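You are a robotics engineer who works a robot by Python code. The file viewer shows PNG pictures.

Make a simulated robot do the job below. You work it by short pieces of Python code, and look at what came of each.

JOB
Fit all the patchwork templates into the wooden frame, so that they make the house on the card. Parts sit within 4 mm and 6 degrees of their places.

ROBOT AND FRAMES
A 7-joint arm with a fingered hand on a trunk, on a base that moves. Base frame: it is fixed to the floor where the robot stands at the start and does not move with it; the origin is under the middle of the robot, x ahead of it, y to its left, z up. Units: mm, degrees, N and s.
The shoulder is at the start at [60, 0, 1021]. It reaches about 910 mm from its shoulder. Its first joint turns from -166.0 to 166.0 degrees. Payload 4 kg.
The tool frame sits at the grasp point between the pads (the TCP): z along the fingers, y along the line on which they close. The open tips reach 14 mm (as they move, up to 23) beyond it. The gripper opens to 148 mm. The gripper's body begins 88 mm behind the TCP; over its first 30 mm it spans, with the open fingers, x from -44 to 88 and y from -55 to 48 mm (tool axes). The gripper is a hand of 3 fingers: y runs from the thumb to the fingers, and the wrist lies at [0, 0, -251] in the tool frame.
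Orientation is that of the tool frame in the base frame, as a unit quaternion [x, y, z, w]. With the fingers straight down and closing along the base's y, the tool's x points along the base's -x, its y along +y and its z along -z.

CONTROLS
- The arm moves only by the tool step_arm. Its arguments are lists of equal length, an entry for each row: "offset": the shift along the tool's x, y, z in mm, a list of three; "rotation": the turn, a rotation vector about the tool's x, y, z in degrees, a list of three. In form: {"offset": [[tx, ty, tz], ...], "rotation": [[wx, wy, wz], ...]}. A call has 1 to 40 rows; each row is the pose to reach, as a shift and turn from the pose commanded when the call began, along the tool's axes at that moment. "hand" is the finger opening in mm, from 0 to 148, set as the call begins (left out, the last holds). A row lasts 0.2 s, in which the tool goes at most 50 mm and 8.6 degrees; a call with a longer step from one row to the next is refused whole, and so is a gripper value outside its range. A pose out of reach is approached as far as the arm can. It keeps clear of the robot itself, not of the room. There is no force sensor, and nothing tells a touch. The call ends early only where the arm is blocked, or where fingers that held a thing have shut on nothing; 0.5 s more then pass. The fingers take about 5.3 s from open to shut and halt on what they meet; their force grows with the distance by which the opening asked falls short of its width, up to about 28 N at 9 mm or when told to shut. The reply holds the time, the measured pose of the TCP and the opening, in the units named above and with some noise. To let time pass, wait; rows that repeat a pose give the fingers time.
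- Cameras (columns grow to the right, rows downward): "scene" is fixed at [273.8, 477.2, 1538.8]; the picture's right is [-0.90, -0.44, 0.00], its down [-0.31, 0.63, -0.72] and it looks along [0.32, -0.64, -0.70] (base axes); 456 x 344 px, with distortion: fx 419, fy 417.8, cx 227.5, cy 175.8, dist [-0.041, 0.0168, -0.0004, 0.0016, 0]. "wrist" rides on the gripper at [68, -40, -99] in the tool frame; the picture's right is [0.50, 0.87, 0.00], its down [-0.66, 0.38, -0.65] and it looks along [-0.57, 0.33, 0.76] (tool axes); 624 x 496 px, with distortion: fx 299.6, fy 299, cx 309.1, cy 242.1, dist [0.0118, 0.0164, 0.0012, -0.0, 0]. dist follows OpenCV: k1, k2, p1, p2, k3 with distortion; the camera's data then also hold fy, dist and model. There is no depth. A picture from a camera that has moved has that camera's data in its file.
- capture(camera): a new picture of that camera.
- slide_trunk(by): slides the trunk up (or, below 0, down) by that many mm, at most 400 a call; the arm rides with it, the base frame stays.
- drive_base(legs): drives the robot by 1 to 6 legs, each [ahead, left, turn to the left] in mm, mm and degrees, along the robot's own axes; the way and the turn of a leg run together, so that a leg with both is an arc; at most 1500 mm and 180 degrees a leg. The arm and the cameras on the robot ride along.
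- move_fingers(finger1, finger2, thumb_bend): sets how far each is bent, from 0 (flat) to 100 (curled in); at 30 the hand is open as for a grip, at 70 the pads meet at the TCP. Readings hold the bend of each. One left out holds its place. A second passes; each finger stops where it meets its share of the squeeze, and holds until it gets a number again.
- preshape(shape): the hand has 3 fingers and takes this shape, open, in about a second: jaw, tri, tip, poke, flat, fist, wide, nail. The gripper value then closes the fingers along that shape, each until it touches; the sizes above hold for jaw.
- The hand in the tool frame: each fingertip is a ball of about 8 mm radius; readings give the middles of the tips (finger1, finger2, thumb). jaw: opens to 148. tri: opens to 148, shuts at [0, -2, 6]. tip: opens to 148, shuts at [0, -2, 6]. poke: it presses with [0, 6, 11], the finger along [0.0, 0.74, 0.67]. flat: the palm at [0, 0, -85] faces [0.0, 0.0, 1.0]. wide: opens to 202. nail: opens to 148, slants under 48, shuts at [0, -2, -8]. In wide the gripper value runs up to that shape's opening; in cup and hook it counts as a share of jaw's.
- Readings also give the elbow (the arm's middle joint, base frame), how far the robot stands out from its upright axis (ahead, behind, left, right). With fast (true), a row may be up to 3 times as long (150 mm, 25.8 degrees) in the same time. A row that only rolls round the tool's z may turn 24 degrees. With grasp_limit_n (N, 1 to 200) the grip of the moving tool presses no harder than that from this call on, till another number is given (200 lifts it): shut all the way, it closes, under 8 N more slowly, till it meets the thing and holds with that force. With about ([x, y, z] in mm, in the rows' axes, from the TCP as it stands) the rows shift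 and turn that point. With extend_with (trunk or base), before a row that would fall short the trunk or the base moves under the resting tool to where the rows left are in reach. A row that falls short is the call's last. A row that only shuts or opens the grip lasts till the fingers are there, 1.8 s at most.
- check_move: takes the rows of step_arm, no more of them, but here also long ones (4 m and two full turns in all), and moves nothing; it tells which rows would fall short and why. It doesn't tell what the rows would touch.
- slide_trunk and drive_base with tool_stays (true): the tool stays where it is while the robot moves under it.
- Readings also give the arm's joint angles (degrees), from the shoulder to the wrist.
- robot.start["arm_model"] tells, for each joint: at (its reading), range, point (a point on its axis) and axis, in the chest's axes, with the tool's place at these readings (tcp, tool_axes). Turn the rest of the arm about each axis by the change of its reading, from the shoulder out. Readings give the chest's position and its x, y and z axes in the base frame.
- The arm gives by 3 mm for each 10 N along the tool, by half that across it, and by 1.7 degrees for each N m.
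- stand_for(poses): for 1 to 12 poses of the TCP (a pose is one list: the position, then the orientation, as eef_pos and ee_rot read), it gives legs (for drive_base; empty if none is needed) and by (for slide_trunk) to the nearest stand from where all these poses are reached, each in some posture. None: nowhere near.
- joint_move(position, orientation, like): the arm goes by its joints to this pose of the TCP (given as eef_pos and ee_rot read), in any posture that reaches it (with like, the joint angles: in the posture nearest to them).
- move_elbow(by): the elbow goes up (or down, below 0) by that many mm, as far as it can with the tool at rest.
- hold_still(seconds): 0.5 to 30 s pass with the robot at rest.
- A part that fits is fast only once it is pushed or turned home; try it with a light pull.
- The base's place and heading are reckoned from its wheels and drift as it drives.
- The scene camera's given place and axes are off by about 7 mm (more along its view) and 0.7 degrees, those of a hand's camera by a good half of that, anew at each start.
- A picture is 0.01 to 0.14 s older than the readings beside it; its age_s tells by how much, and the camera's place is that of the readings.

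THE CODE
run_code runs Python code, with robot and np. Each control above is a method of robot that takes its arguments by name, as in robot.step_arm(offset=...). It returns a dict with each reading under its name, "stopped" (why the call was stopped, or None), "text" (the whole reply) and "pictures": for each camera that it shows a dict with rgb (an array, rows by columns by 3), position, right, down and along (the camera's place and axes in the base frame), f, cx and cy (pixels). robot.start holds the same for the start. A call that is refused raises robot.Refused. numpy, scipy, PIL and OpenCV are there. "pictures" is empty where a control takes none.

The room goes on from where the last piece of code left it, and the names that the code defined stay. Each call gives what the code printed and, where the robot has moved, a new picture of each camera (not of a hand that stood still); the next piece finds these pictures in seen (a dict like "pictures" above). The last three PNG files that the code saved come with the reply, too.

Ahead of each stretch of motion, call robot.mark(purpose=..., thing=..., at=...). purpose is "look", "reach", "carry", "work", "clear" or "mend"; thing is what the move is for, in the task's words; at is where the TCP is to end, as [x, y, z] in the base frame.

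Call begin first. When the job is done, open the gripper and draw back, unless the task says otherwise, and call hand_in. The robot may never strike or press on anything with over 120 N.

Request:
begin()

```text
The code runs in /workdir/runs/start0.
time_s: 0.0
eef_pos: [378.5, -212.7, 1037.1]
ee_rot: [0.0, 1.0, 0.0, 0.001]
width: 147.9
shape: jaw
bend: [30.0, 30.0, 30.0]
fingertips: [[71.5, 40.3, 6.4], [-71.5, 40.5, 5.4], [-0.6, -81.7, 6.4]]
joint angles: [31.2, 4.6, -2.6, 103.6, 0.2, 71.8, -123.9]
elbow: [114.8, -35.5, 1353.9]
trunk travel left (down, up): [-456.0, 134.0]
robot x, y, heading: [-2.4, 1.1, -0.2]
stands out: [461.0, 285.0, 314.0, 303.0]
chest position: [-1.3, -0.1, 1020.9]
chest axes: [[1.0, 0.0, 0.0], [0.0, 1.0, 0.0], [0.0, 0.0, 1.0]]
at 0 s; pictures: scene, wrist
```

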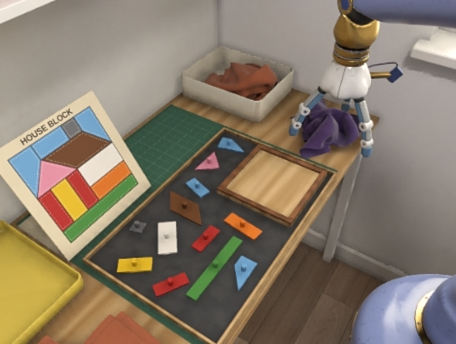

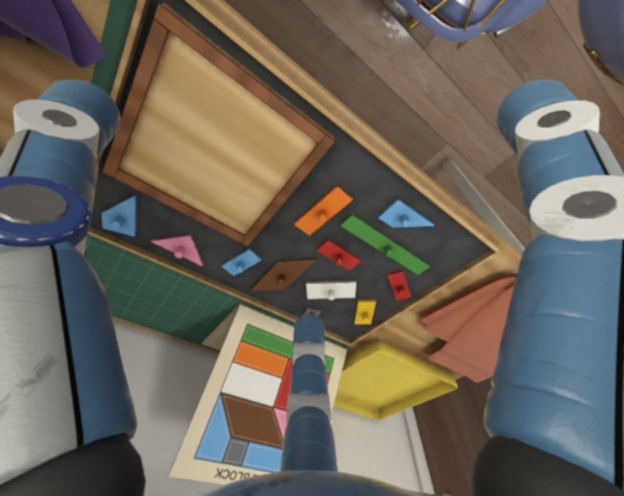

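```python
import cv2, os
from PIL import Image
s=robot.start
print({k:v for k,v in s.items() if k not in('pictures',)})
for k,p in s['pictures'].items():
    print(k,{a:b for a,b in p.items() if a!='rgb'})
def save(img,name,box=None,sc=3):
    if box: img=img[box[1]:box[3],box[0]:box[2]]
    Image.fromarray(cv2.resize(img,None,fx=sc,fy=sc,interpolation=cv2.INTER_CUBIC)).save(name)
P0=s['pictures']
save(P0['scene']['rgb'],'a.png',(0,80,170,270),6)
save(P0['scene']['rgb'],'b.png',(80,115,345,344),5)
save(P0['wrist']['rgb'],'c.png',(80,0,520,496),3)
print(os.getcwd())
```

```text
{'stopped': None, 'text': 'time_s: 0.0\neef_pos: [378.5, -212.7, 1037.1]\nee_rot: [0.0, 1.0, 0.0, 0.001]\nwidth: 147.9\nshape: jaw\nbend: [30.0, 30.0, 30.0]\nfingertips: [[71.5, 40.3, 6.4], [-71.5, 40.5, 5.4], [-0.6, -81.7, 6.4]]\njoint angles: [31.2, 4.6, -2.6, 103.6, 0.2, 71.8, -123.9]\nelbow: [114.8, -35.5, 1353.9]\ntrunk travel left (down, up): [-456.0, 134.0]\nrobot x, y, heading: [-2.4, 1.1, -0.2]\nstands out: [461.0, 285.0, 314.0, 303.0]\nchest position: [-1.3, -0.1, 1020.9]\nchest axes: [[1.0, 0.0, 0.0], [0.0, 1.0, 0.0], [0.0, 0.0, 1.0]]', 'time_s': 0.0, 'eef_pos': [378.5, -212.7, 1037.1], 'ee_rot': [0.0, 1.0, 0.0, 0.001], 'width': 147.9, 'shape': 'jaw', 'bend': [30.0, 30.0, 30.0], 'fingertips': [[71.5, 40.3, 6.4], [-71.5, 40.5, 5.4], [-0.6, -81.7, 6.4]], 'joint angles': [31.2, 4.6, -2.6, 103.6, 0.2, 71.8, -123.9], 'elbow': [114.8, -35.5, 1353.9], 'trunk travel left (down, up)': [-456.0, 134.0], 'robot x, y, heading': [-2.4, 1.1, -0.2], 'stands out': [461.0, 285.0, 314.0, 303.0], 'chest position': [-1.3, -0.1, 1020.9], 'chest axes': [[1.0, 0.0, 0.0], [0.0, 1.0, 0.0], [0.0, 0.0, 1.0]], 'arm_model': {'at': [31.18, 4.64, -2.64, 103.59, 0.24, 71.77, -123.89], 'range': [[-164.0, 164.0], [-84.0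, 118.0], [-147.0, 147.0], [2.0, 147.0], [-164.0, 164.0], [-115.0, 115.0], [-172.0, 172.0]], 'point': [[60.0, 0.0, -161.7], [60.0, 0.0, 0.2], [67.0, -4.2, 100.8], [113.5, -34.4, 332.7], [204.7, -95.4, 335.1], [378.1, -211.8, 266.3], [378.1, -211.8, 196.3]], 'axis': [[0.0, 0.0, -1.0], [0.5177, 0.8556, 0.0], [0.0692, -0.0419, 0.9967], [0.5564, 0.8309, -0.0037], [0.7886, -0.5295, -0.3127], [0.5575, 0.8302, 0.0002], [0.0002, 0.0001, -1.0]], 'slides': [False, False, False, False, False, False, False], 'tcp': [378.1, -211.8, 15.6], 'tool_axes': [[-1.0, -0.0002, -0.0002], [-0.0002, 1.0, 0.0001], [0.0002, 0.0001, -1.0]]}}
scene {'position': array([ 273.8,  477.2, 1538.8]), 'right': array([-0.8981, -0.4397,  0.    ]), 'down': array([-0.3066,  0.6261, -0.717 ]), 'along': array([ 0.3153, -0.6439, -0.6971]), 'f': 419.0, 'cx': 227.5, 'cy': 175.8, 'fy': 417.8, 'dist': array([-0.041 ,  0.0168, -0.0004,  0.0016,  0.    ]), 'model': 'radial', 'age_s': 0.035}
wrist {'position': array([ 309.3, -252. , 1136.2]), 'right': array([-5.008e-01,  8.655e-01, -7.000e-04]), 'down': array([0.6541, 0.3791, 0.6546]), 'along': array([ 0.5669,  0.3274, -0.7559]), 'f': 299.6, 'cx': 309.1, 'cy': 242.1, 'fy': 299.0, 'dist': array([ 0.0118,  0.0164,  0.0012, -0.    ,  0.    ]), 'model': 'radial', 'age_s': 0.016}
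/workdir/runs/start0
at 0 s; pictures: a.png, b.png, c.png
```

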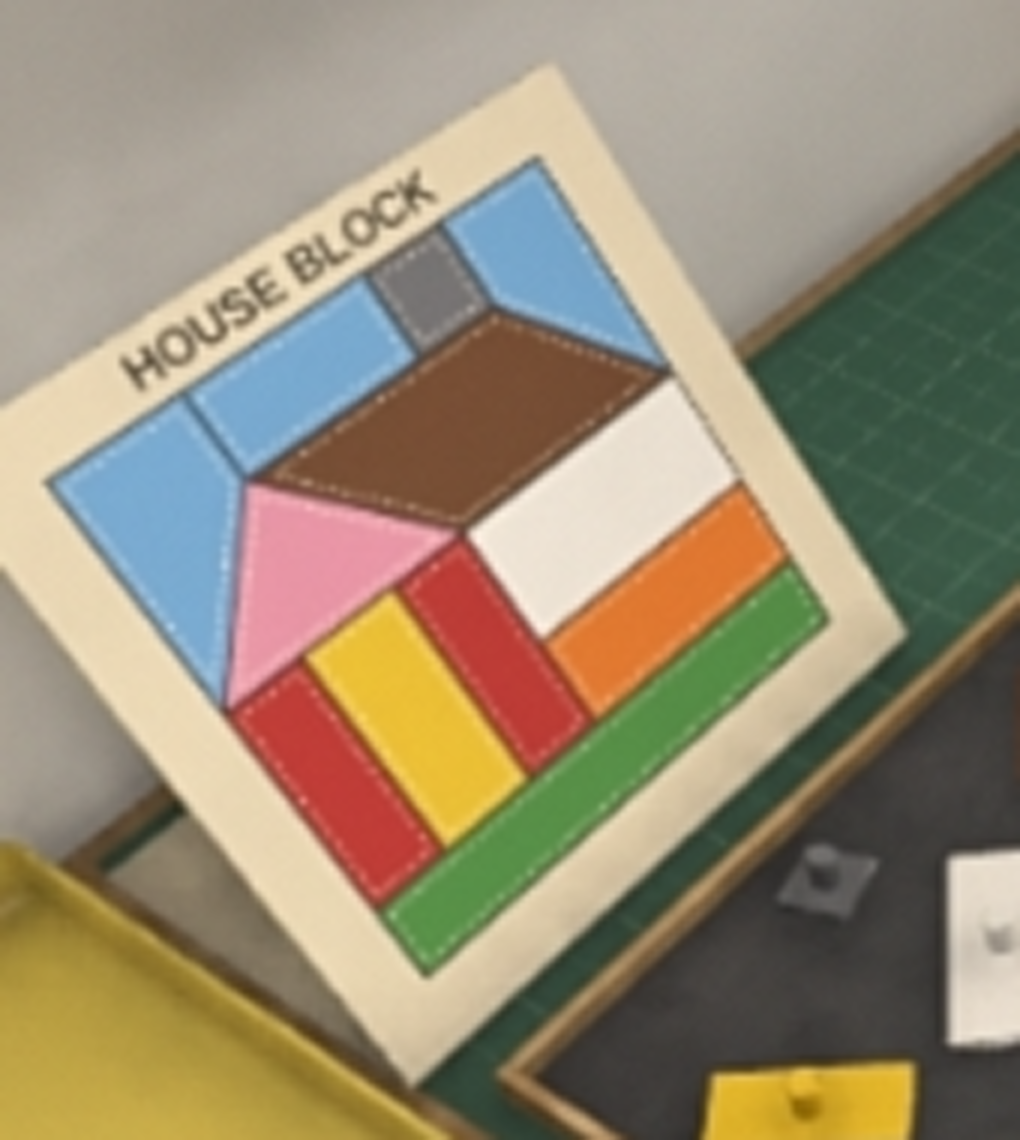

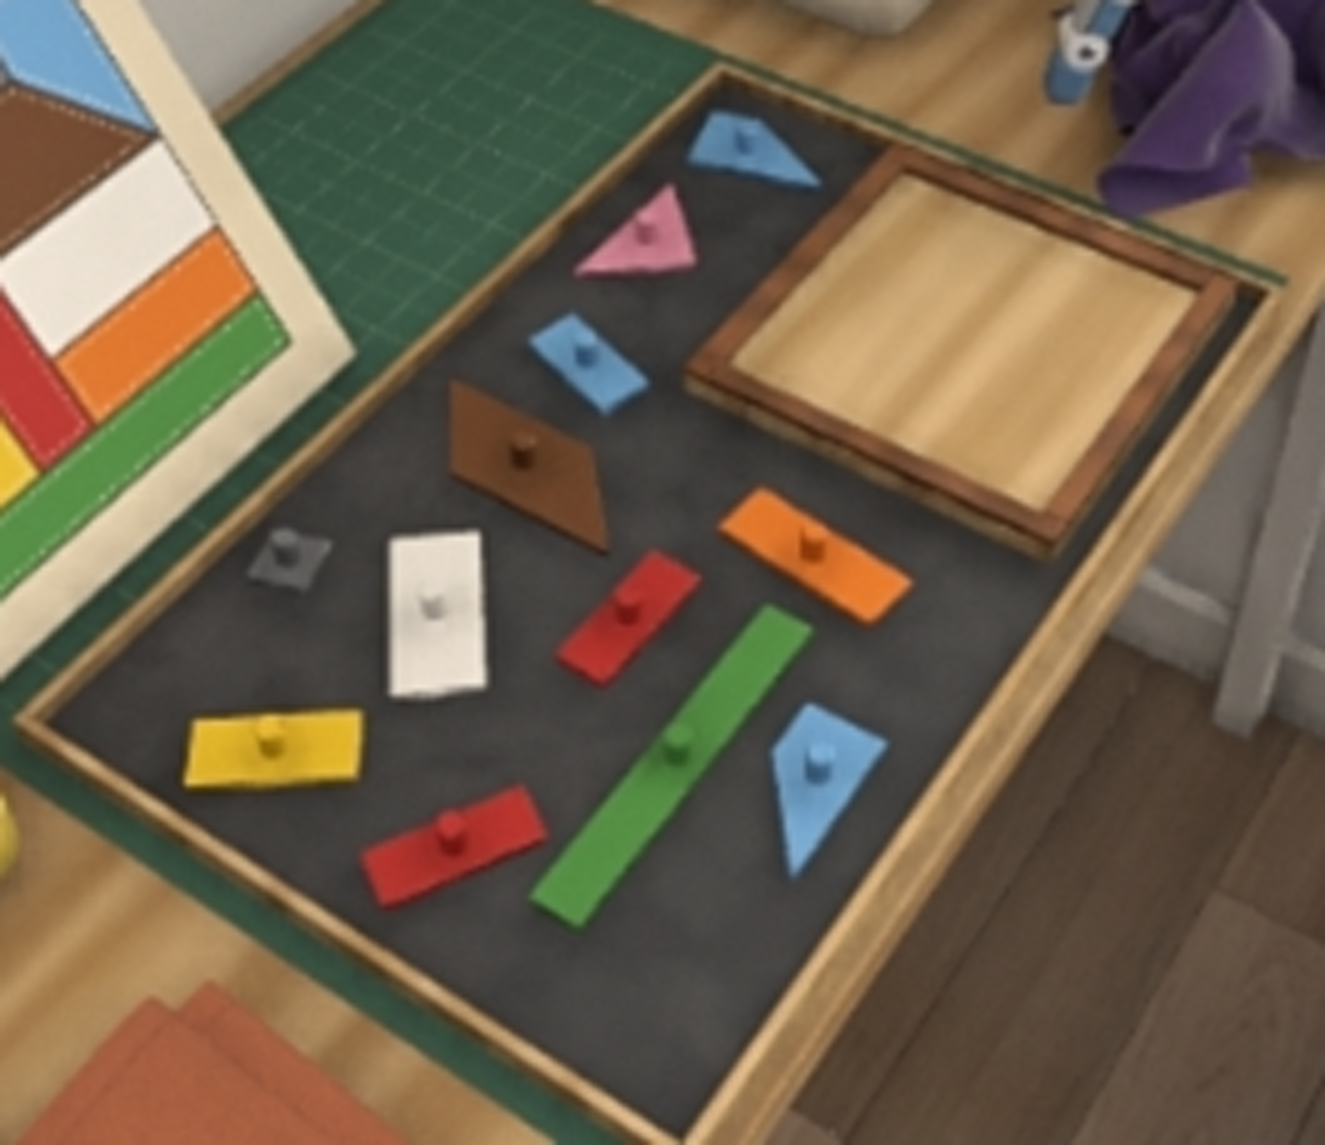

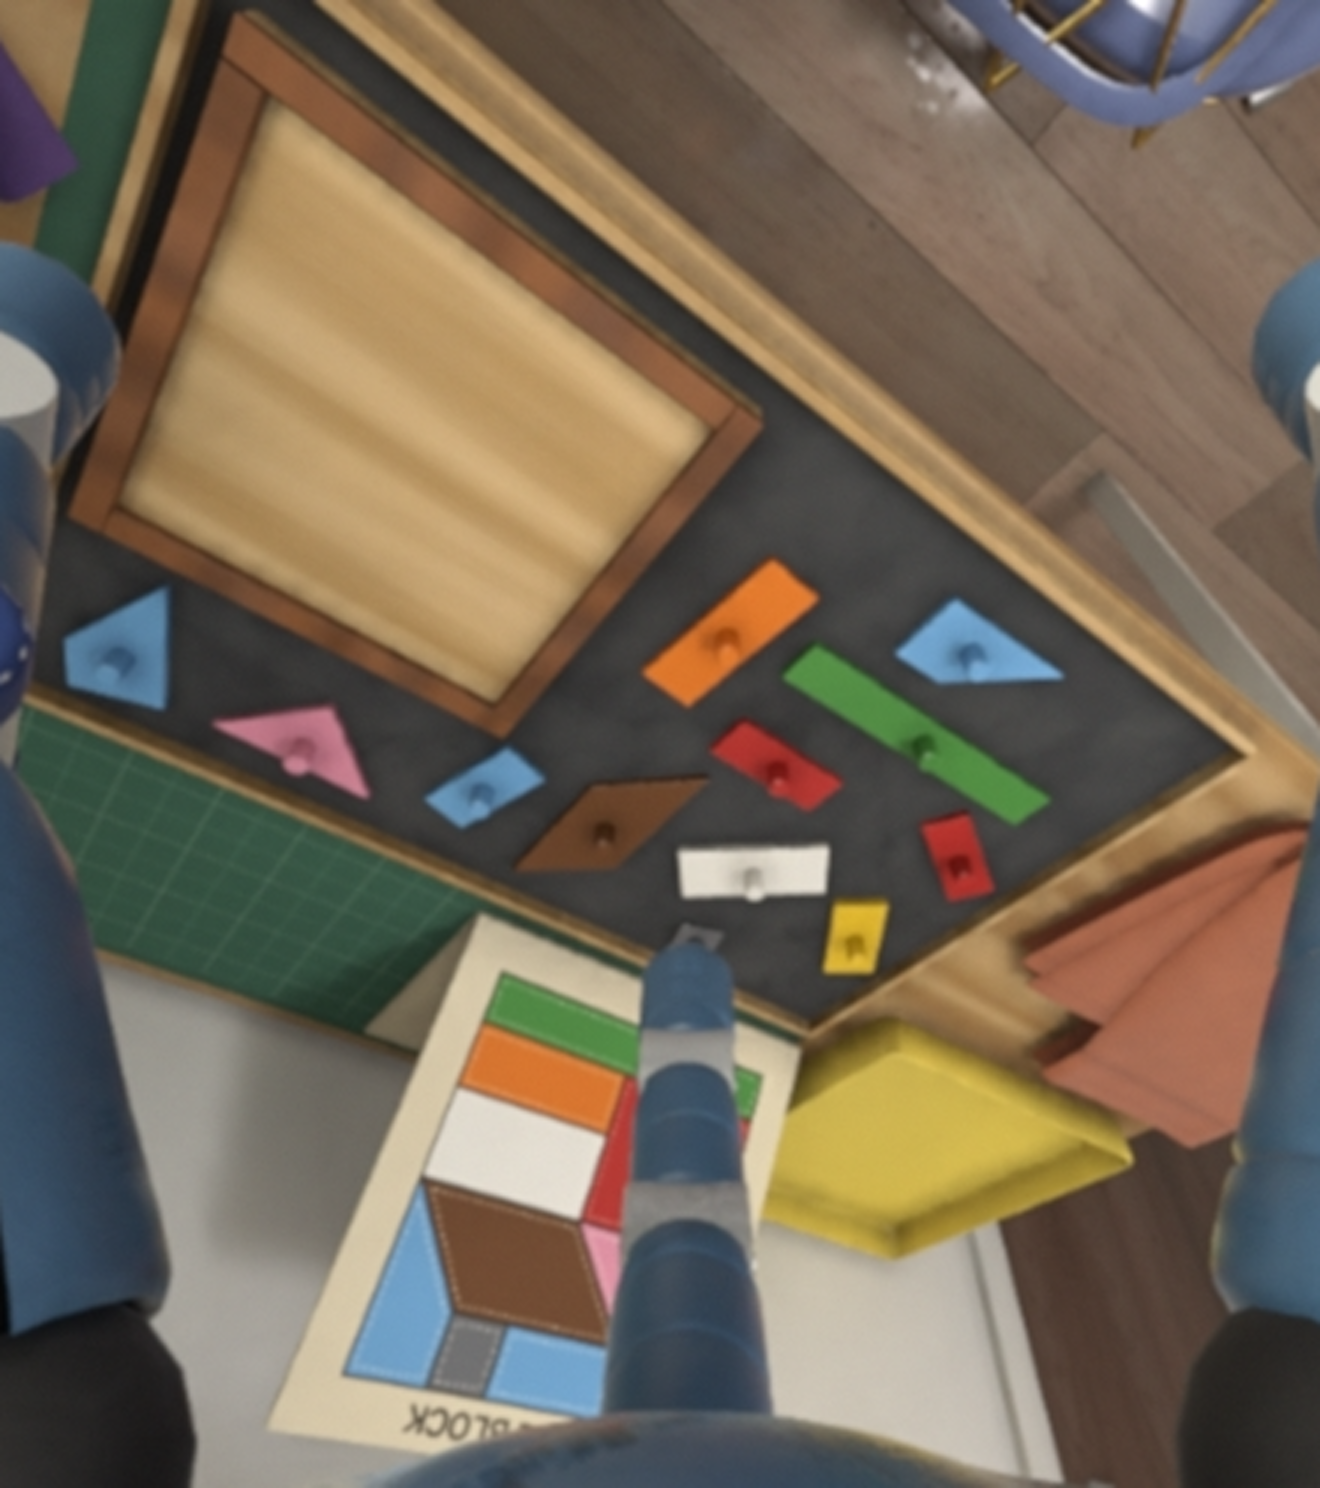

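```python
from scipy.spatial.transform import Rotation as Rot
from scipy.optimize import least_squares
def grab(cam,n=6):
    ps=[];rs=[]
    for i in range(n):
        r=robot.capture(camera=cam); ps.append(r['pictures'][cam]); rs.append(r)
    p=dict(ps[0]); p['rgbf']=np.mean([q['rgb'].astype(np.float32) for q in ps],0); p['rgb']=p['rgbf'].round().astype(np.uint8)
    for k in('position','right','down','along'): p[k]=np.mean([q[k] for q in ps],0)
    p['all']=[(q['position'],q['along']) for q in ps]
    p['rs']=[{k:v for k,v in r.items() if k!='pictures'} for r in rs]
    return p
S0=grab('scene');W0=grab('wrist')
print(W0['all']); print(W0['rs'][0]); 
def Kof(p): return np.array([[p['f'],0,p['cx']],[0,p['fy'],p['cy']],[0,0,1]])
def Rof(p):
    M=np.array([p['right'],p['down'],p['along']]).T
    u,_,vt=np.linalg.svd(M); return u@vt
def rays(p,uv):
    uv=np.array(uv,float).reshape(-1,1,2)
    n=cv2.undistortPoints(uv,Kof(p),np.array(p['dist'])).reshape(-1,2)
    d=np.c_[n,np.ones(len(n))]@Rof(p).T
    return d/np.linalg.norm(d,axis=1)[:,None]
def onz(p,uv,z):
    d=rays(p,uv); t=(z-p['position'][2])/d[:,2]; return p['position']+d*t[:,None]
def proj(p,X):
    X=np.array(X,float).reshape(-1,3); c=(X-p['position'])@Rof(p)
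    x=c[:,0]/c[:,2];y=c[:,1]/c[:,2];k1,k2,p1,p2,k3=p['dist'];r2=x*x+y*y
    f=1+k1*r2+k2*r2*r2
    xd=x*f+2*p1*x*y+p2*(r2+2*x*x); yd=y*f+p1*(r2+2*y*y)+2*p2*x*y
    return np.c_[xd*p['f']+p['cx'],yd*p['fy']+p['cy']]
def tri(obs):
    A=np.zeros((3,3));b=np.zeros(3);L=[]
    for p,uv in obs:
        d=rays(p,uv)[0];M=np.eye(3)-np.outer(d,d);A+=M;b+=M@p['position'];L.append((M,p['position']))
    X=np.linalg.solve(A,b); return X,[np.linalg.norm(M@(X-o)) for M,o in L]
sb=lambda x,y:((x+.5)/5-.5+80,(y+.5)/5-.5+115)
wc=lambda x,y:((x+.5)/3-.5+80,(y+.5)/3-.5)
pairs={'o1':((762,487),(641,673)),'o2':((719,526),(689,707)),'o3':((871,623),(820,597)),'o4':((913,581),(774,558)),
'g1':((769,604),(782,678)),'g2':((813,628),(817,644)),'g3':((578,927),(1051,800)),'g4':((530,900),(1016,824)),
'b':((822,186),(168,584)),'p':((574,275),(369,799)),'p2':((672,184),(212,723)),'b2':((793,879),(1066,677)),'y':((185,787),(875,973)),
'f1':((686,370),(503,737)),'f2':((1053,542),(762,424)),'f3':((1236,280),(238,17)),'f4':((893,147),(69,515))}
for k,(a,b) in pairs.items():
    X,e=tri([(S0,sb(*a)),(W0,wc(*b))]);print(k,X.round(1),np.round(e,1))
```

```text
[(array([ 309.3, -252. , 1136.2]), array([ 0.5669,  0.3274, -0.7559])), (array([ 309.3, -252. , 1136.2]), array([ 0.5669,  0.3274, -0.7559])), (array([ 309.3, -252. , 1136.2]), array([ 0.5669,  0.3274, -0.7559])), (array([ 309.3, -252. , 1136.2]), array([ 0.5669,  0.3274, -0.7559])), (array([ 309.3, -252. , 1136.2]), array([ 0.5669,  0.3274, -0.7559])), (array([ 309.3, -252. , 1136.2]), array([ 0.5669,  0.3274, -0.7559]))]
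{'stopped': None, 'text': 'taken', 'taken': ''}
o1 [ 562.4 -131.   765.4] [4.2 4.2]
o2 [569.4 -98.6 766.4] [3.8 3.8]
o3 [480.5 -77.7 764.4] [2.6 2.6]
o4 [ 473.1 -108.9  764.5] [3.1 3.1]
g1 [528.2 -66.7 766.3] [4.1 4.1]
g2 [503.3 -63.1 765.2] [3. 3.]
g3 [525.3 118.  767.1] [2.9 2.9]
g4 [550.1 115.3 766.5] [3.8 3.8]
b [ 628.7 -349.7  764.8] [4. 4.]
p [ 719.  -223.6  767.2] [5.7 5.7]
p2 [ 705.4 -313.3  766.8] [5. 5.]
b2 [456.   59.6 766.4] [2.5 2.5]
y [710.2 134.3 769.3] [4.9 4.9]
f1 [ 627.7 -177.5  776.6] [5.3 5.3]
f2 [ 419.8 -151.7  773.8] [2.4 2.4]
f3 [ 394. -364.  774.] [2.4 2.4]
f4 [ 602.8 -388.6  775.3] [5.1 5.1]
at 0 s; pictures: none, as the robot has not moved
```

```python
def ortho(p,z,x0,x1,y0,y1,sc=2.0,key='rgb'):
    # rows: x from x1 down to x0 ; cols: y from y1 to y0
    xs=x1-(np.arange(int((x1-x0)*sc))+0)/sc; ys=y1-(np.arange(int((y1-y0)*sc))+0)/sc
    X,Y=np.meshgrid(xs,ys,indexing='ij')
    Pn=np.c_[X.ravel(),Y.ravel(),np.full(X.size,z)]
    uv=proj(p,Pn).astype(np.float32)
    c=(Pn-p['position'])@Rof(p); uv[(c[:,2]<=1)|(np.hypot(c[:,0],c[:,1])>1.6*c[:,2])]=-100
    uv=uv.reshape(X.shape+(2,))
    return cv2.remap(p[key],uv[...,0],uv[...,1],cv2.INTER_CUBIC)
Image.fromarray(ortho(S0,765,370,790,-430,200)).save('a.png')
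Image.fromarray(ortho(W0,765,370,790,-430,200)).save('b.png')
sa=lambda x,y:((x+.5)/6-.5,(y+.5)/6-.5+80)
src=np.array([sa(47,484),sa(539,156),sa(830,621),sa(427,977)],np.float32)
und=cv2.undistort(S0['rgb'],Kof(S0),S0['dist'])
srcu=cv2.undistortPoints(src.reshape(-1,1,2),Kof(S0),S0['dist'],P=Kof(S0)).reshape(-1,2)
H=cv2.getPerspectiveTransform(srcu,np.array([[50,50],[950,50],[950,950],[50,950]],np.float32))
Image.fromarray(cv2.warpPerspective(und,H,(1000,1000),flags=cv2.INTER_CUBIC)).save('c.png')
```

```text
at 0 s; pictures: a.png, b.png, c.png
```

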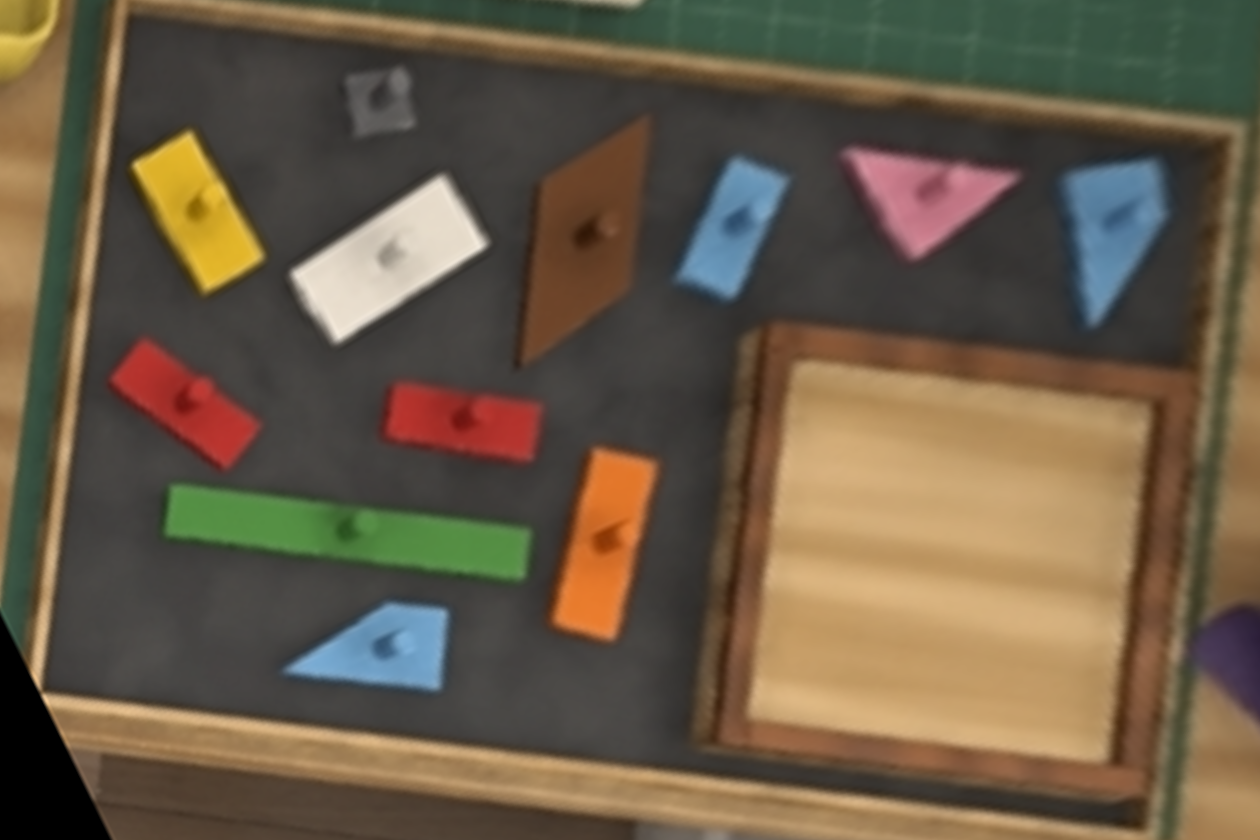

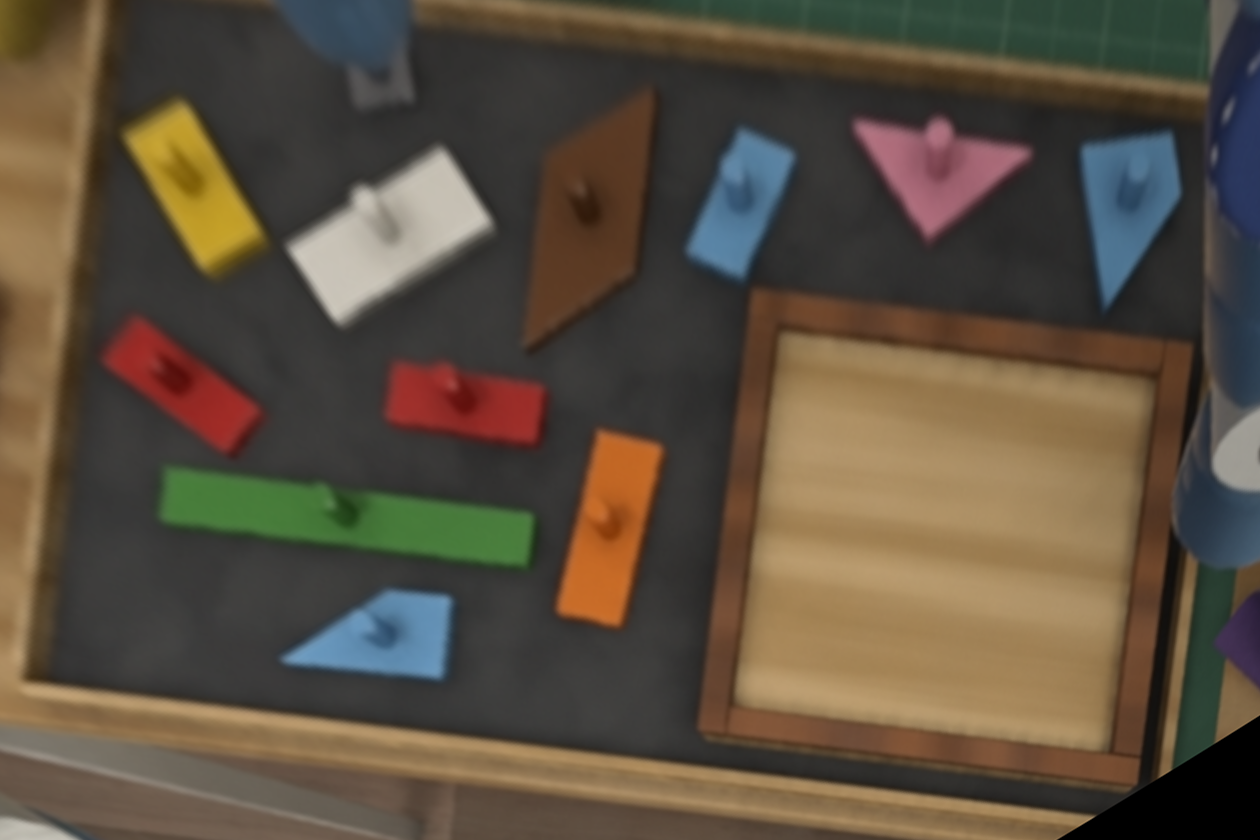

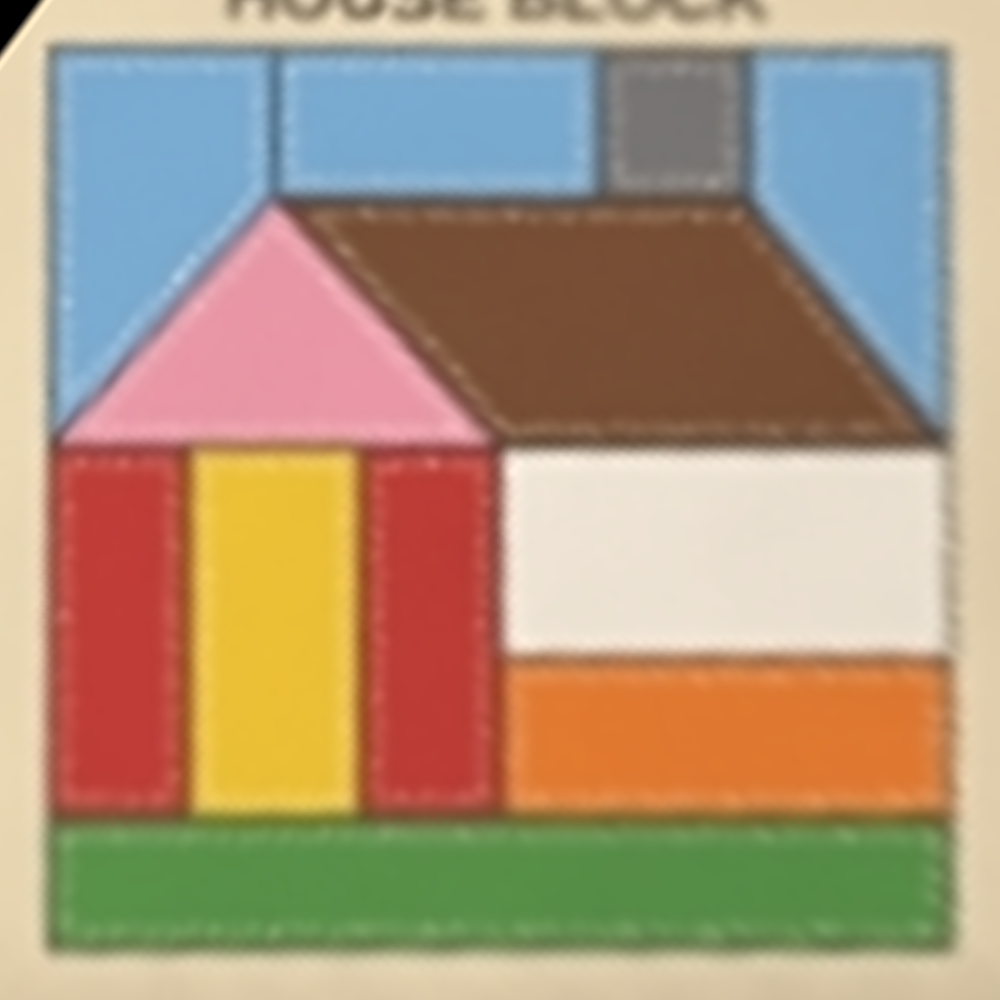

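```python
def Rt(psi): return Rot.from_euler('z',psi,degrees=True)*Rot.from_quat([0,1,0,0])
poses=[[685,-362,785],[742,10,785],[688,100,785],[695,-267,785],[430,-260,790],[742,10,850],[685,-362,850]]
print(robot.stand_for(poses=[p+list(Rt(0).as_quat()) for p in poses]))
print('legs',onz(S0,[(329,260)],0),onz(W0,[(447,160)],0))
for z in (500,600,700,760,850): print(z,onz(S0,[(354,330),(362,298),(385,280),(420,274)],z).round())
print('table edge',onz(S0,[(232,344),(330,195),(375,125)],750).round())
print('base',onz(W0,[(400,8),(430,33),(460,42),(500,30)],150).round(),onz(W0,[(580,20),(590,55),(620,78)],700).round())
save(S0['rgb'],'a.png',None,3);save(W0['rgb'],'b.png',None,2)
```

```text
{'stopped': None, 'text': 'legs: [[300.0, 0.0, 0.0]]\nby: 100.0', 'legs': [[300.0, 0.0, 0.0]], 'by': 100.0, 'pictures': {}}
legs [[ 338.01613135 -663.25084832    0.        ]] [[501.40200505 501.45546321   0.        ]]
500 [[ 196. -110.  500.]
 [ 200. -211.  500.]
 [ 154. -296.  500.]
 [  66. -360.  500.]]
600 [[ 204.  -53.  600.]
 [ 207. -145.  600.]
 [ 165. -222.  600.]
 [  86. -280.  600.]]
700 [[ 211.    3.  700.]
 [ 214.  -78.  700.]
 [ 177. -147.  700.]
 [ 106. -199.  700.]]
760 [[ 216.   37.  760.]
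 [ 218.  -39.  760.]
 [ 184. -103.  760.]
 [ 118. -151.  760.]]
850 [[223.  88. 850.]
 [225.  21. 850.]
 [194. -36. 850.]
 [136. -78. 850.]]
table edge [[ 419.  162.  750.]
 [ 361. -304.  750.]
 [ 320. -656.  750.]]
base [[240. -23. 150.]
 [240.  83. 150.]
 [215. 168. 150.]
 [146. 239. 150.]] [[189.  36. 700.]
 [202.  81. 700.]
 [199. 140. 700.]]
at 0 s; pictures: scene, wrist, a.png, b.png
```

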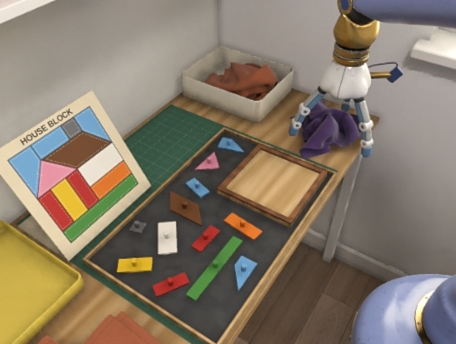

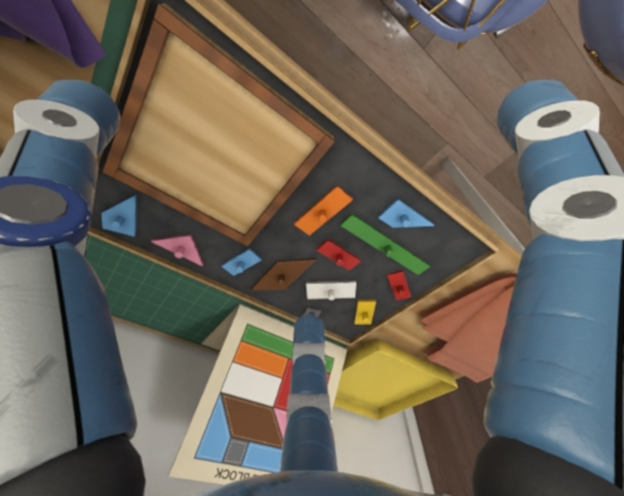

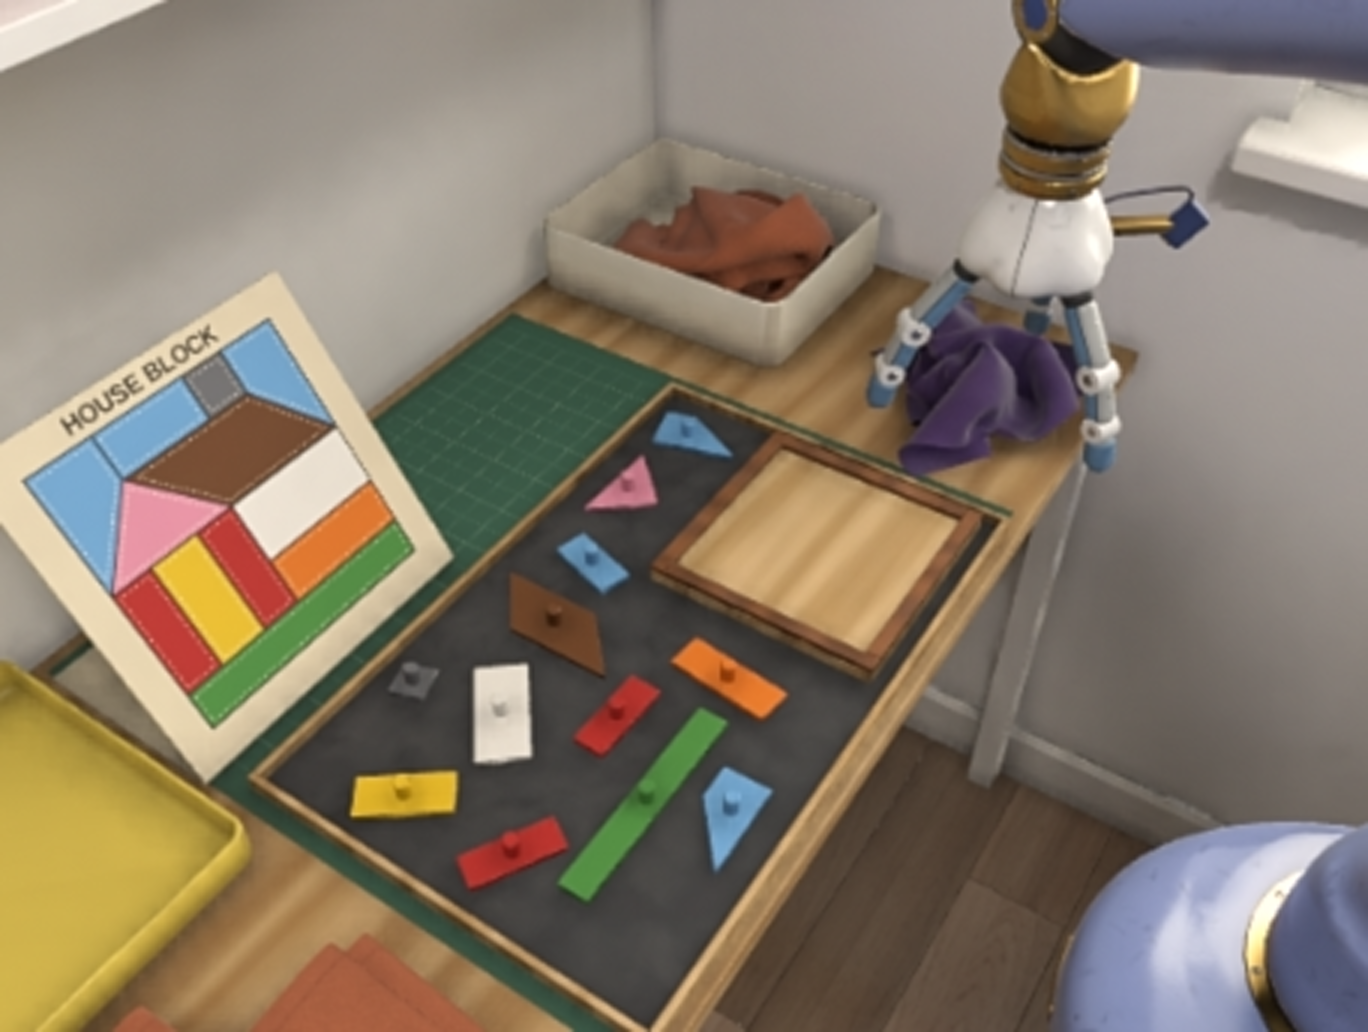

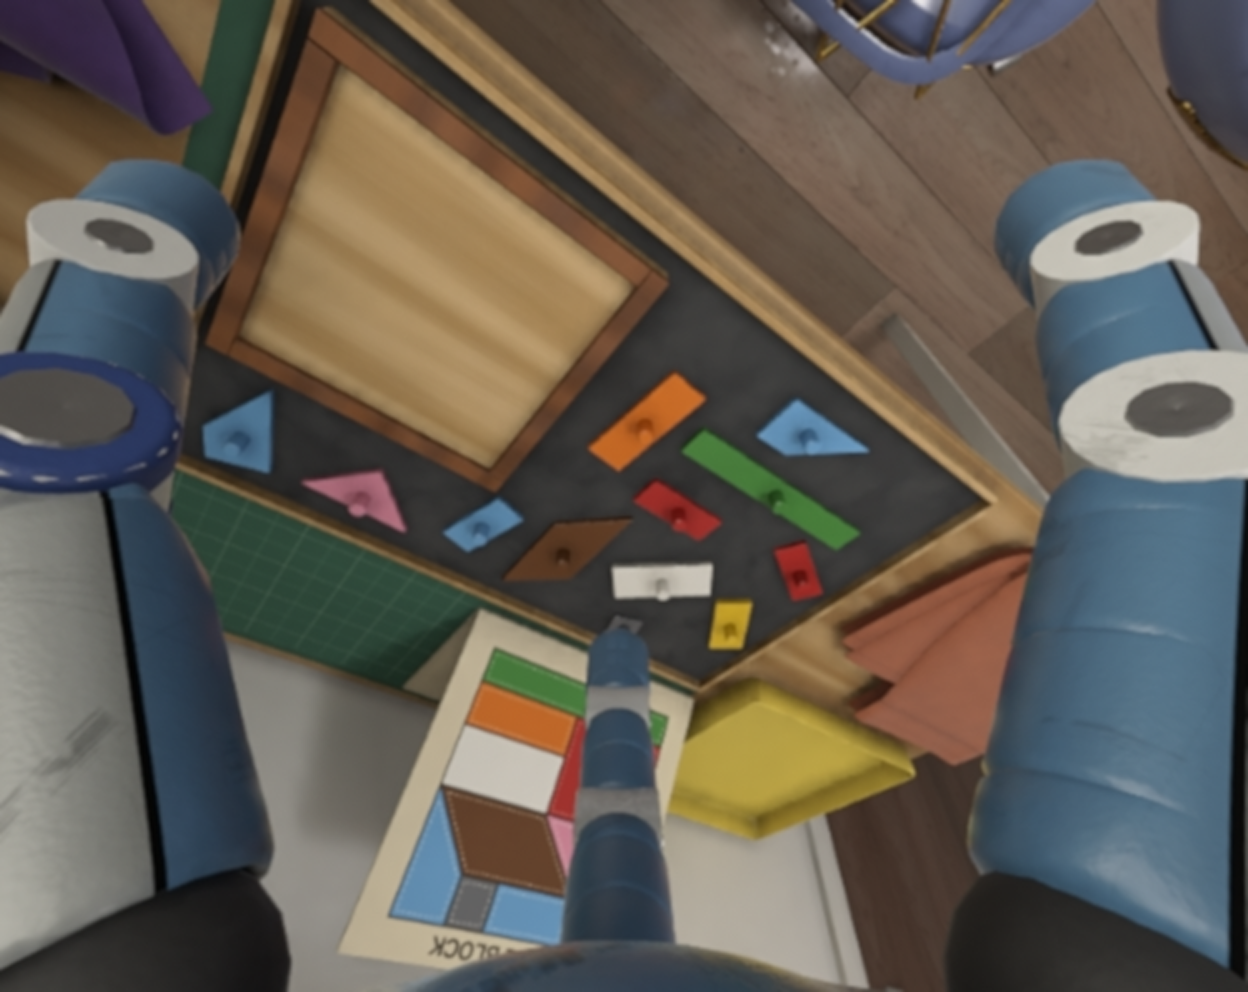

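```python
robot.mark(purpose="reach",thing="patchwork templates (stand within reach of all)",at=[473,-333,1037])
r=robot.drive_base(legs=[[95,-120,0]]); print(r['text'])
W1=grab('wrist'); print(W1['all'][0],W1['right'],W1['down'])
```

```text
time_s: 1.6
eef_pos: [474.1, -331.8, 1037.1]
ee_rot: [0.0, 1.0, 0.0, 0.001]
width: 147.9
shape: jaw
bend: [30.0, 30.0, 30.0]
fingertips: [[71.5, 40.3, 6.4], [-71.5, 40.5, 5.4], [-0.6, -81.7, 6.4]]
joint angles: [31.2, 4.6, -2.6, 103.6, 0.2, 71.8, -123.9]
elbow: [208.5, -154.3, 1352.4]
trunk travel left (down, up): [-456.0, 134.0]
robot x, y, heading: [96.6, -119.4, -0.1]
stands out: [461.0, 353.0, 320.0, 320.0]
chest position: [95.0, -120.0, 1021.0]
chest axes: [[1.0, -0.0006, -0.0002], [0.0006, 1.0, 0.0003], [0.0002, -0.0003, 1.0]]
(array([ 404.6, -372.1, 1134.4]), array([ 0.5664,  0.3276, -0.7563])) [-0.5005  0.8657  0.    ] [0.6547 0.3786 0.6543]
at 2 s; pictures: scene, wrist
```

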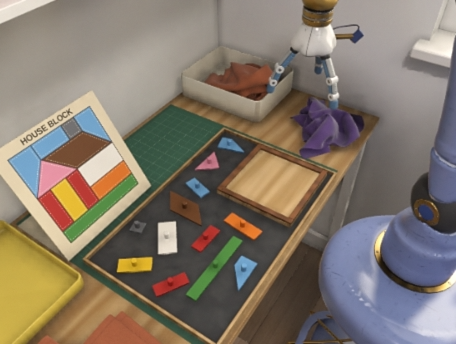

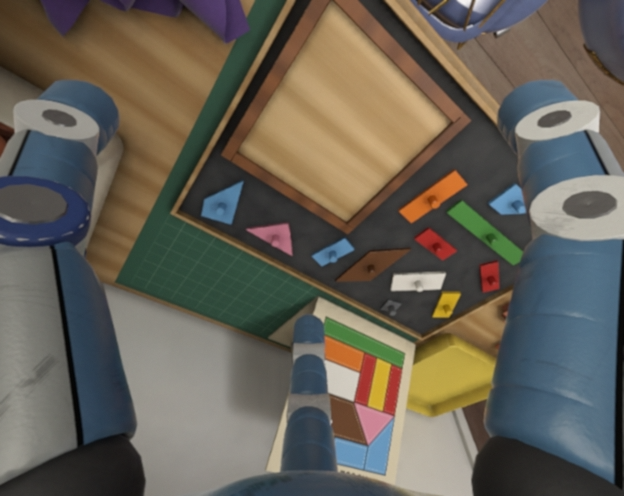

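```python
CMD={'p':np.array([473.6,-332.1,1036.9]),'R':Rt(0),'psi':0.0}
LOG=[]
def send(Ps,Rs,hand=None,**kw):
    Ri=CMD['R'].inv()
    off=[list(map(float,Ri.apply(np.array(p)-CMD['p']))) for p in Ps]
    rot=[list(map(float,(Ri*R).as_rotvec(degrees=True))) for R in Rs]
    a=dict(offset=off,rotation=rot,**kw)
    if hand is not None: a['hand']=hand
    r=robot.step_arm(**a)
    CMD['p']=np.array(Ps[-1],float);CMD['R']=Rs[-1]
    e=(Rot.from_quat(r['ee_rot'])*CMD['R'].inv()).as_rotvec(degrees=True)
    LOG.append((CMD['p'].copy(),CMD['R'],{k:v for k,v in r.items() if k!='pictures'}))
    print('t',r['time_s'],'stop',r['stopped'],'cmd',CMD['p'].round(1),'err',(np.array(r['eef_pos'])-CMD['p']).round(1),e.round(2),'w',r['width'],'tips',r['fingertips'],'q',r['joint angles'],'trunk',r['trunk travel left (down, up)'])
    return r
def plan(way,psi=None,v=40,w=7.5,nmin=2,rad=25,tw=(0,1)):
    pts=[CMD['p']]+[np.array(p,float) for p in way]
    path=[pts[0]]
    for i in range(1,len(pts)-1):
        a,b,c=pts[i-1],pts[i],pts[i+1]
        la=np.linalg.norm(a-b);lc=np.linalg.norm(c-b)
        A=b+(a-b)/la*min(rad,la/2);C=b+(c-b)/lc*min(rad,lc/2)
        for t in np.linspace(0,1,12): path.append((1-t)**2*A+2*t*(1-t)*b+t*t*C)
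    path.append(pts[-1]);path=np.array(path)
    s=np.r_[0,np.cumsum(np.linalg.norm(np.diff(path,axis=0),axis=1))];L=max(s[-1],1e-6)
    p0=CMD['psi'];psi=p0 if psi is None else psi
    for n in range(nmin,41):
        t=np.arange(n)+.5; vel=np.minimum(1,np.minimum(t,n-t)/min(3,n/2)); f=np.cumsum(vel)/vel.sum()
        g=np.clip((f-tw[0])/(tw[1]-tw[0]),0,1)
        if np.diff(np.r_[0,f]).max()*L<=v and np.diff(np.r_[0,g]).max()*abs(psi-p0)<=w: break
    Ps=[np.array([np.interp(x*L,s,path[:,k]) for k in range(3)]) for x in f]
    return Ps,[p0+(psi-p0)*x for x in g]
def go(way,psi=None,hand=None,lim=None,**kw):
    Ps,ps=plan(way,psi,**kw)
    r=send(Ps,[Rt(x) for x in ps],hand,**({'grasp_limit_n':lim} if lim else {})); CMD['psi']=ps[-1]; return r
VIEWS=[]
def look(n=4):
    p=grab('wrist',n);p['cmd']=CMD['p'].copy();p['cmdR']=CMD['R'];p['psi']=CMD['psi'];p['read']=LOG[-1][2];p['id']=len(VIEWS);VIEWS.append(p);return p
for p,c,rd in((W0,CMD['p']-[95,-120,0],robot.start),(W1,CMD['p'].copy(),r)):
    p['cmd']=c;p['cmdR']=Rt(0);p['psi']=0;p['read']={k:v for k,v in rd.items() if k!='pictures'};p['id']=len(VIEWS);VIEWS.append(p)
robot.mark(purpose="reach",thing="green template (grass)",at=[527,26,835])
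go([[505,-120,915]],psi=-4,hand=32,v=35);look()
go([[527,26,835]],psi=-7,hand=32,v=22);look()
for p in VIEWS: print(p['cmdR'].inv().apply(p['position']-p['cmd']),p['cmdR'].inv().apply(p['position']-p['read']['eef_pos']))
save(VIEWS[2]['rgb'],'a.png',None,2);save(VIEWS[3]['rgb'],'b.png',None,2)
```

```text
t 4.2 stop None cmd [ 505. -120.  915.] err [ 1.4  0.5 -0.2] [-0.12 -0.11 -0.13] w 31.9 tips [[20.3, 12.3, 5.7], [-20.1, 12.3, 5.5], [0.7, -23.6, 5.8]] q [11.2, 7.9, 11.9, 123.2, -2.2, 49.0, -83.9] trunk [-456.0, 134.0]
t 6.8 stop None cmd [527.  26. 835.] err [-1.  -0.4 -0.7] [-0.24 -0.1  -0.11] w 32.2 tips [[20.9, 12.1, 6.0], [-21.2, 12.1, 6.8], [0.7, -23.6, 5.8]] q [-8.9, 24.4, 14.8, 117.7, -10.0, 39.0, -52.7] trunk [-456.0, 134.0]
[ 69.3 -39.9 -99.3] [ 69.2 -39.3 -99.1]
[ 69.  -40.  -97.5] [ 69.5 -40.3 -97.3]
[ 68.74274272 -40.49389241 -98.        ] [ 70.10445416 -41.0903335  -98.2       ]
[ 69.91772254 -39.41461752 -97.5       ] [ 68.97392413 -38.89572972 -98.2       ]
at 7 s; pictures: scene, wrist, a.png, b.png
```

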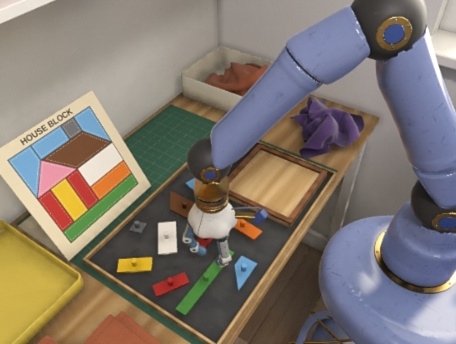

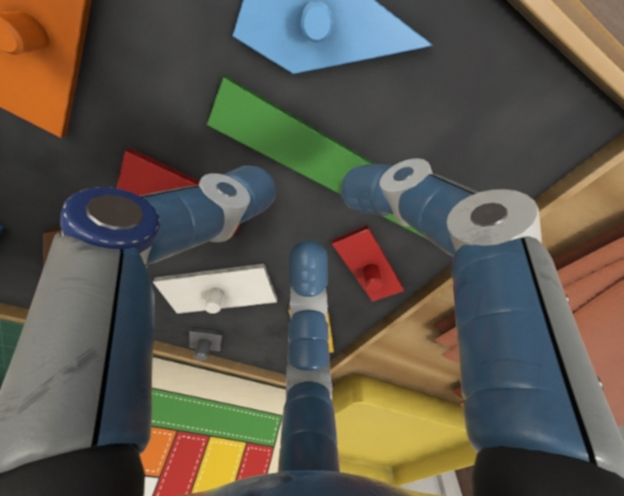

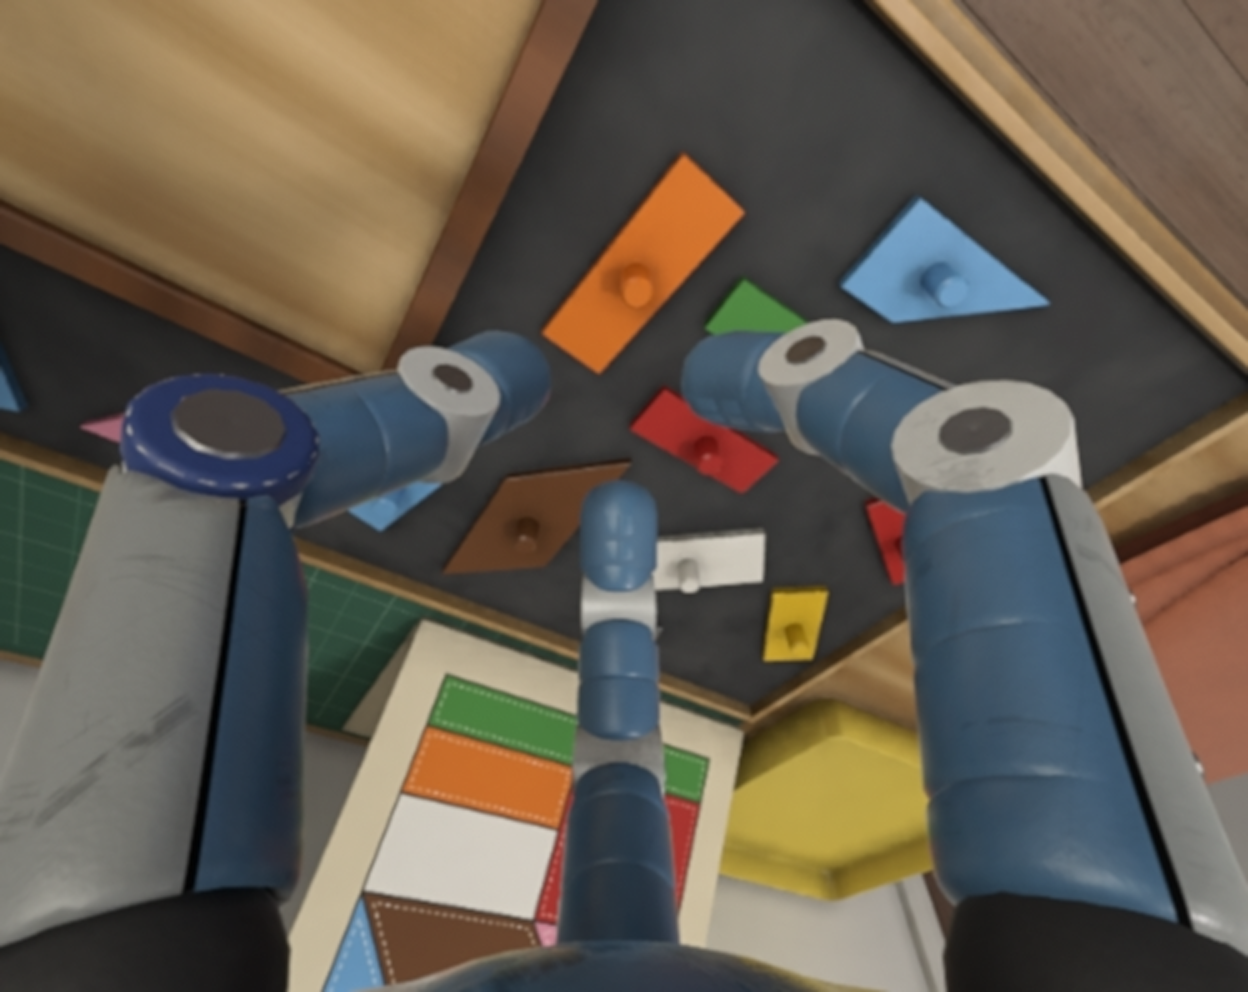

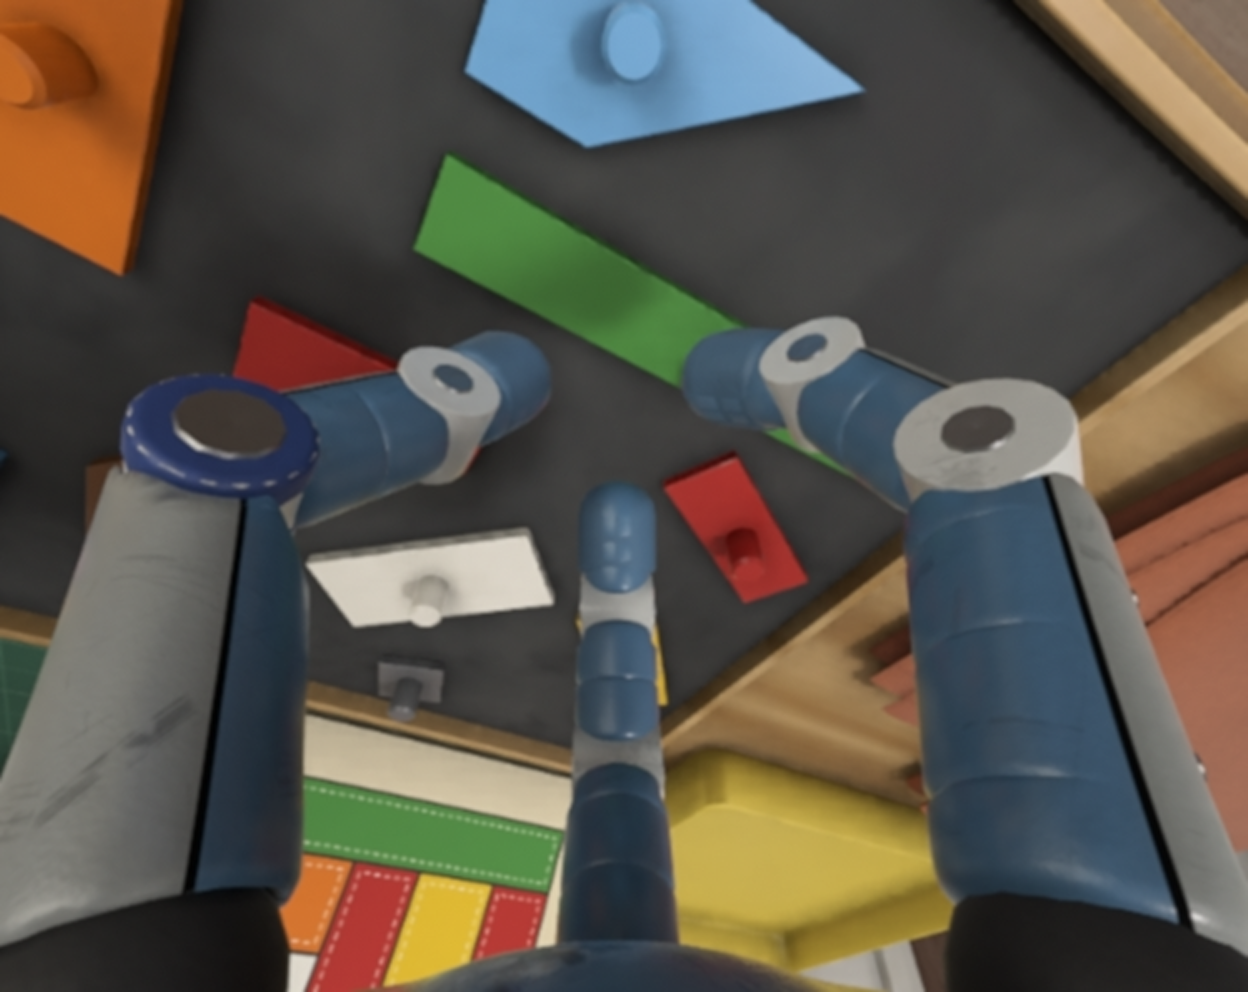

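```python
S1=grab('scene')
save(np.hstack([S0['rgb'][190:344,100:290],S1['rgb'][190:344,100:290]]),'a.png',None,4)
Image.fromarray(ortho(VIEWS[2],765,370,790,-430,200)).save('b.png')
Image.fromarray(ortho(VIEWS[3],765,370,790,-430,200)).save('c.png')
```

```text
at 7 s; pictures: a.png, b.png, c.png
```

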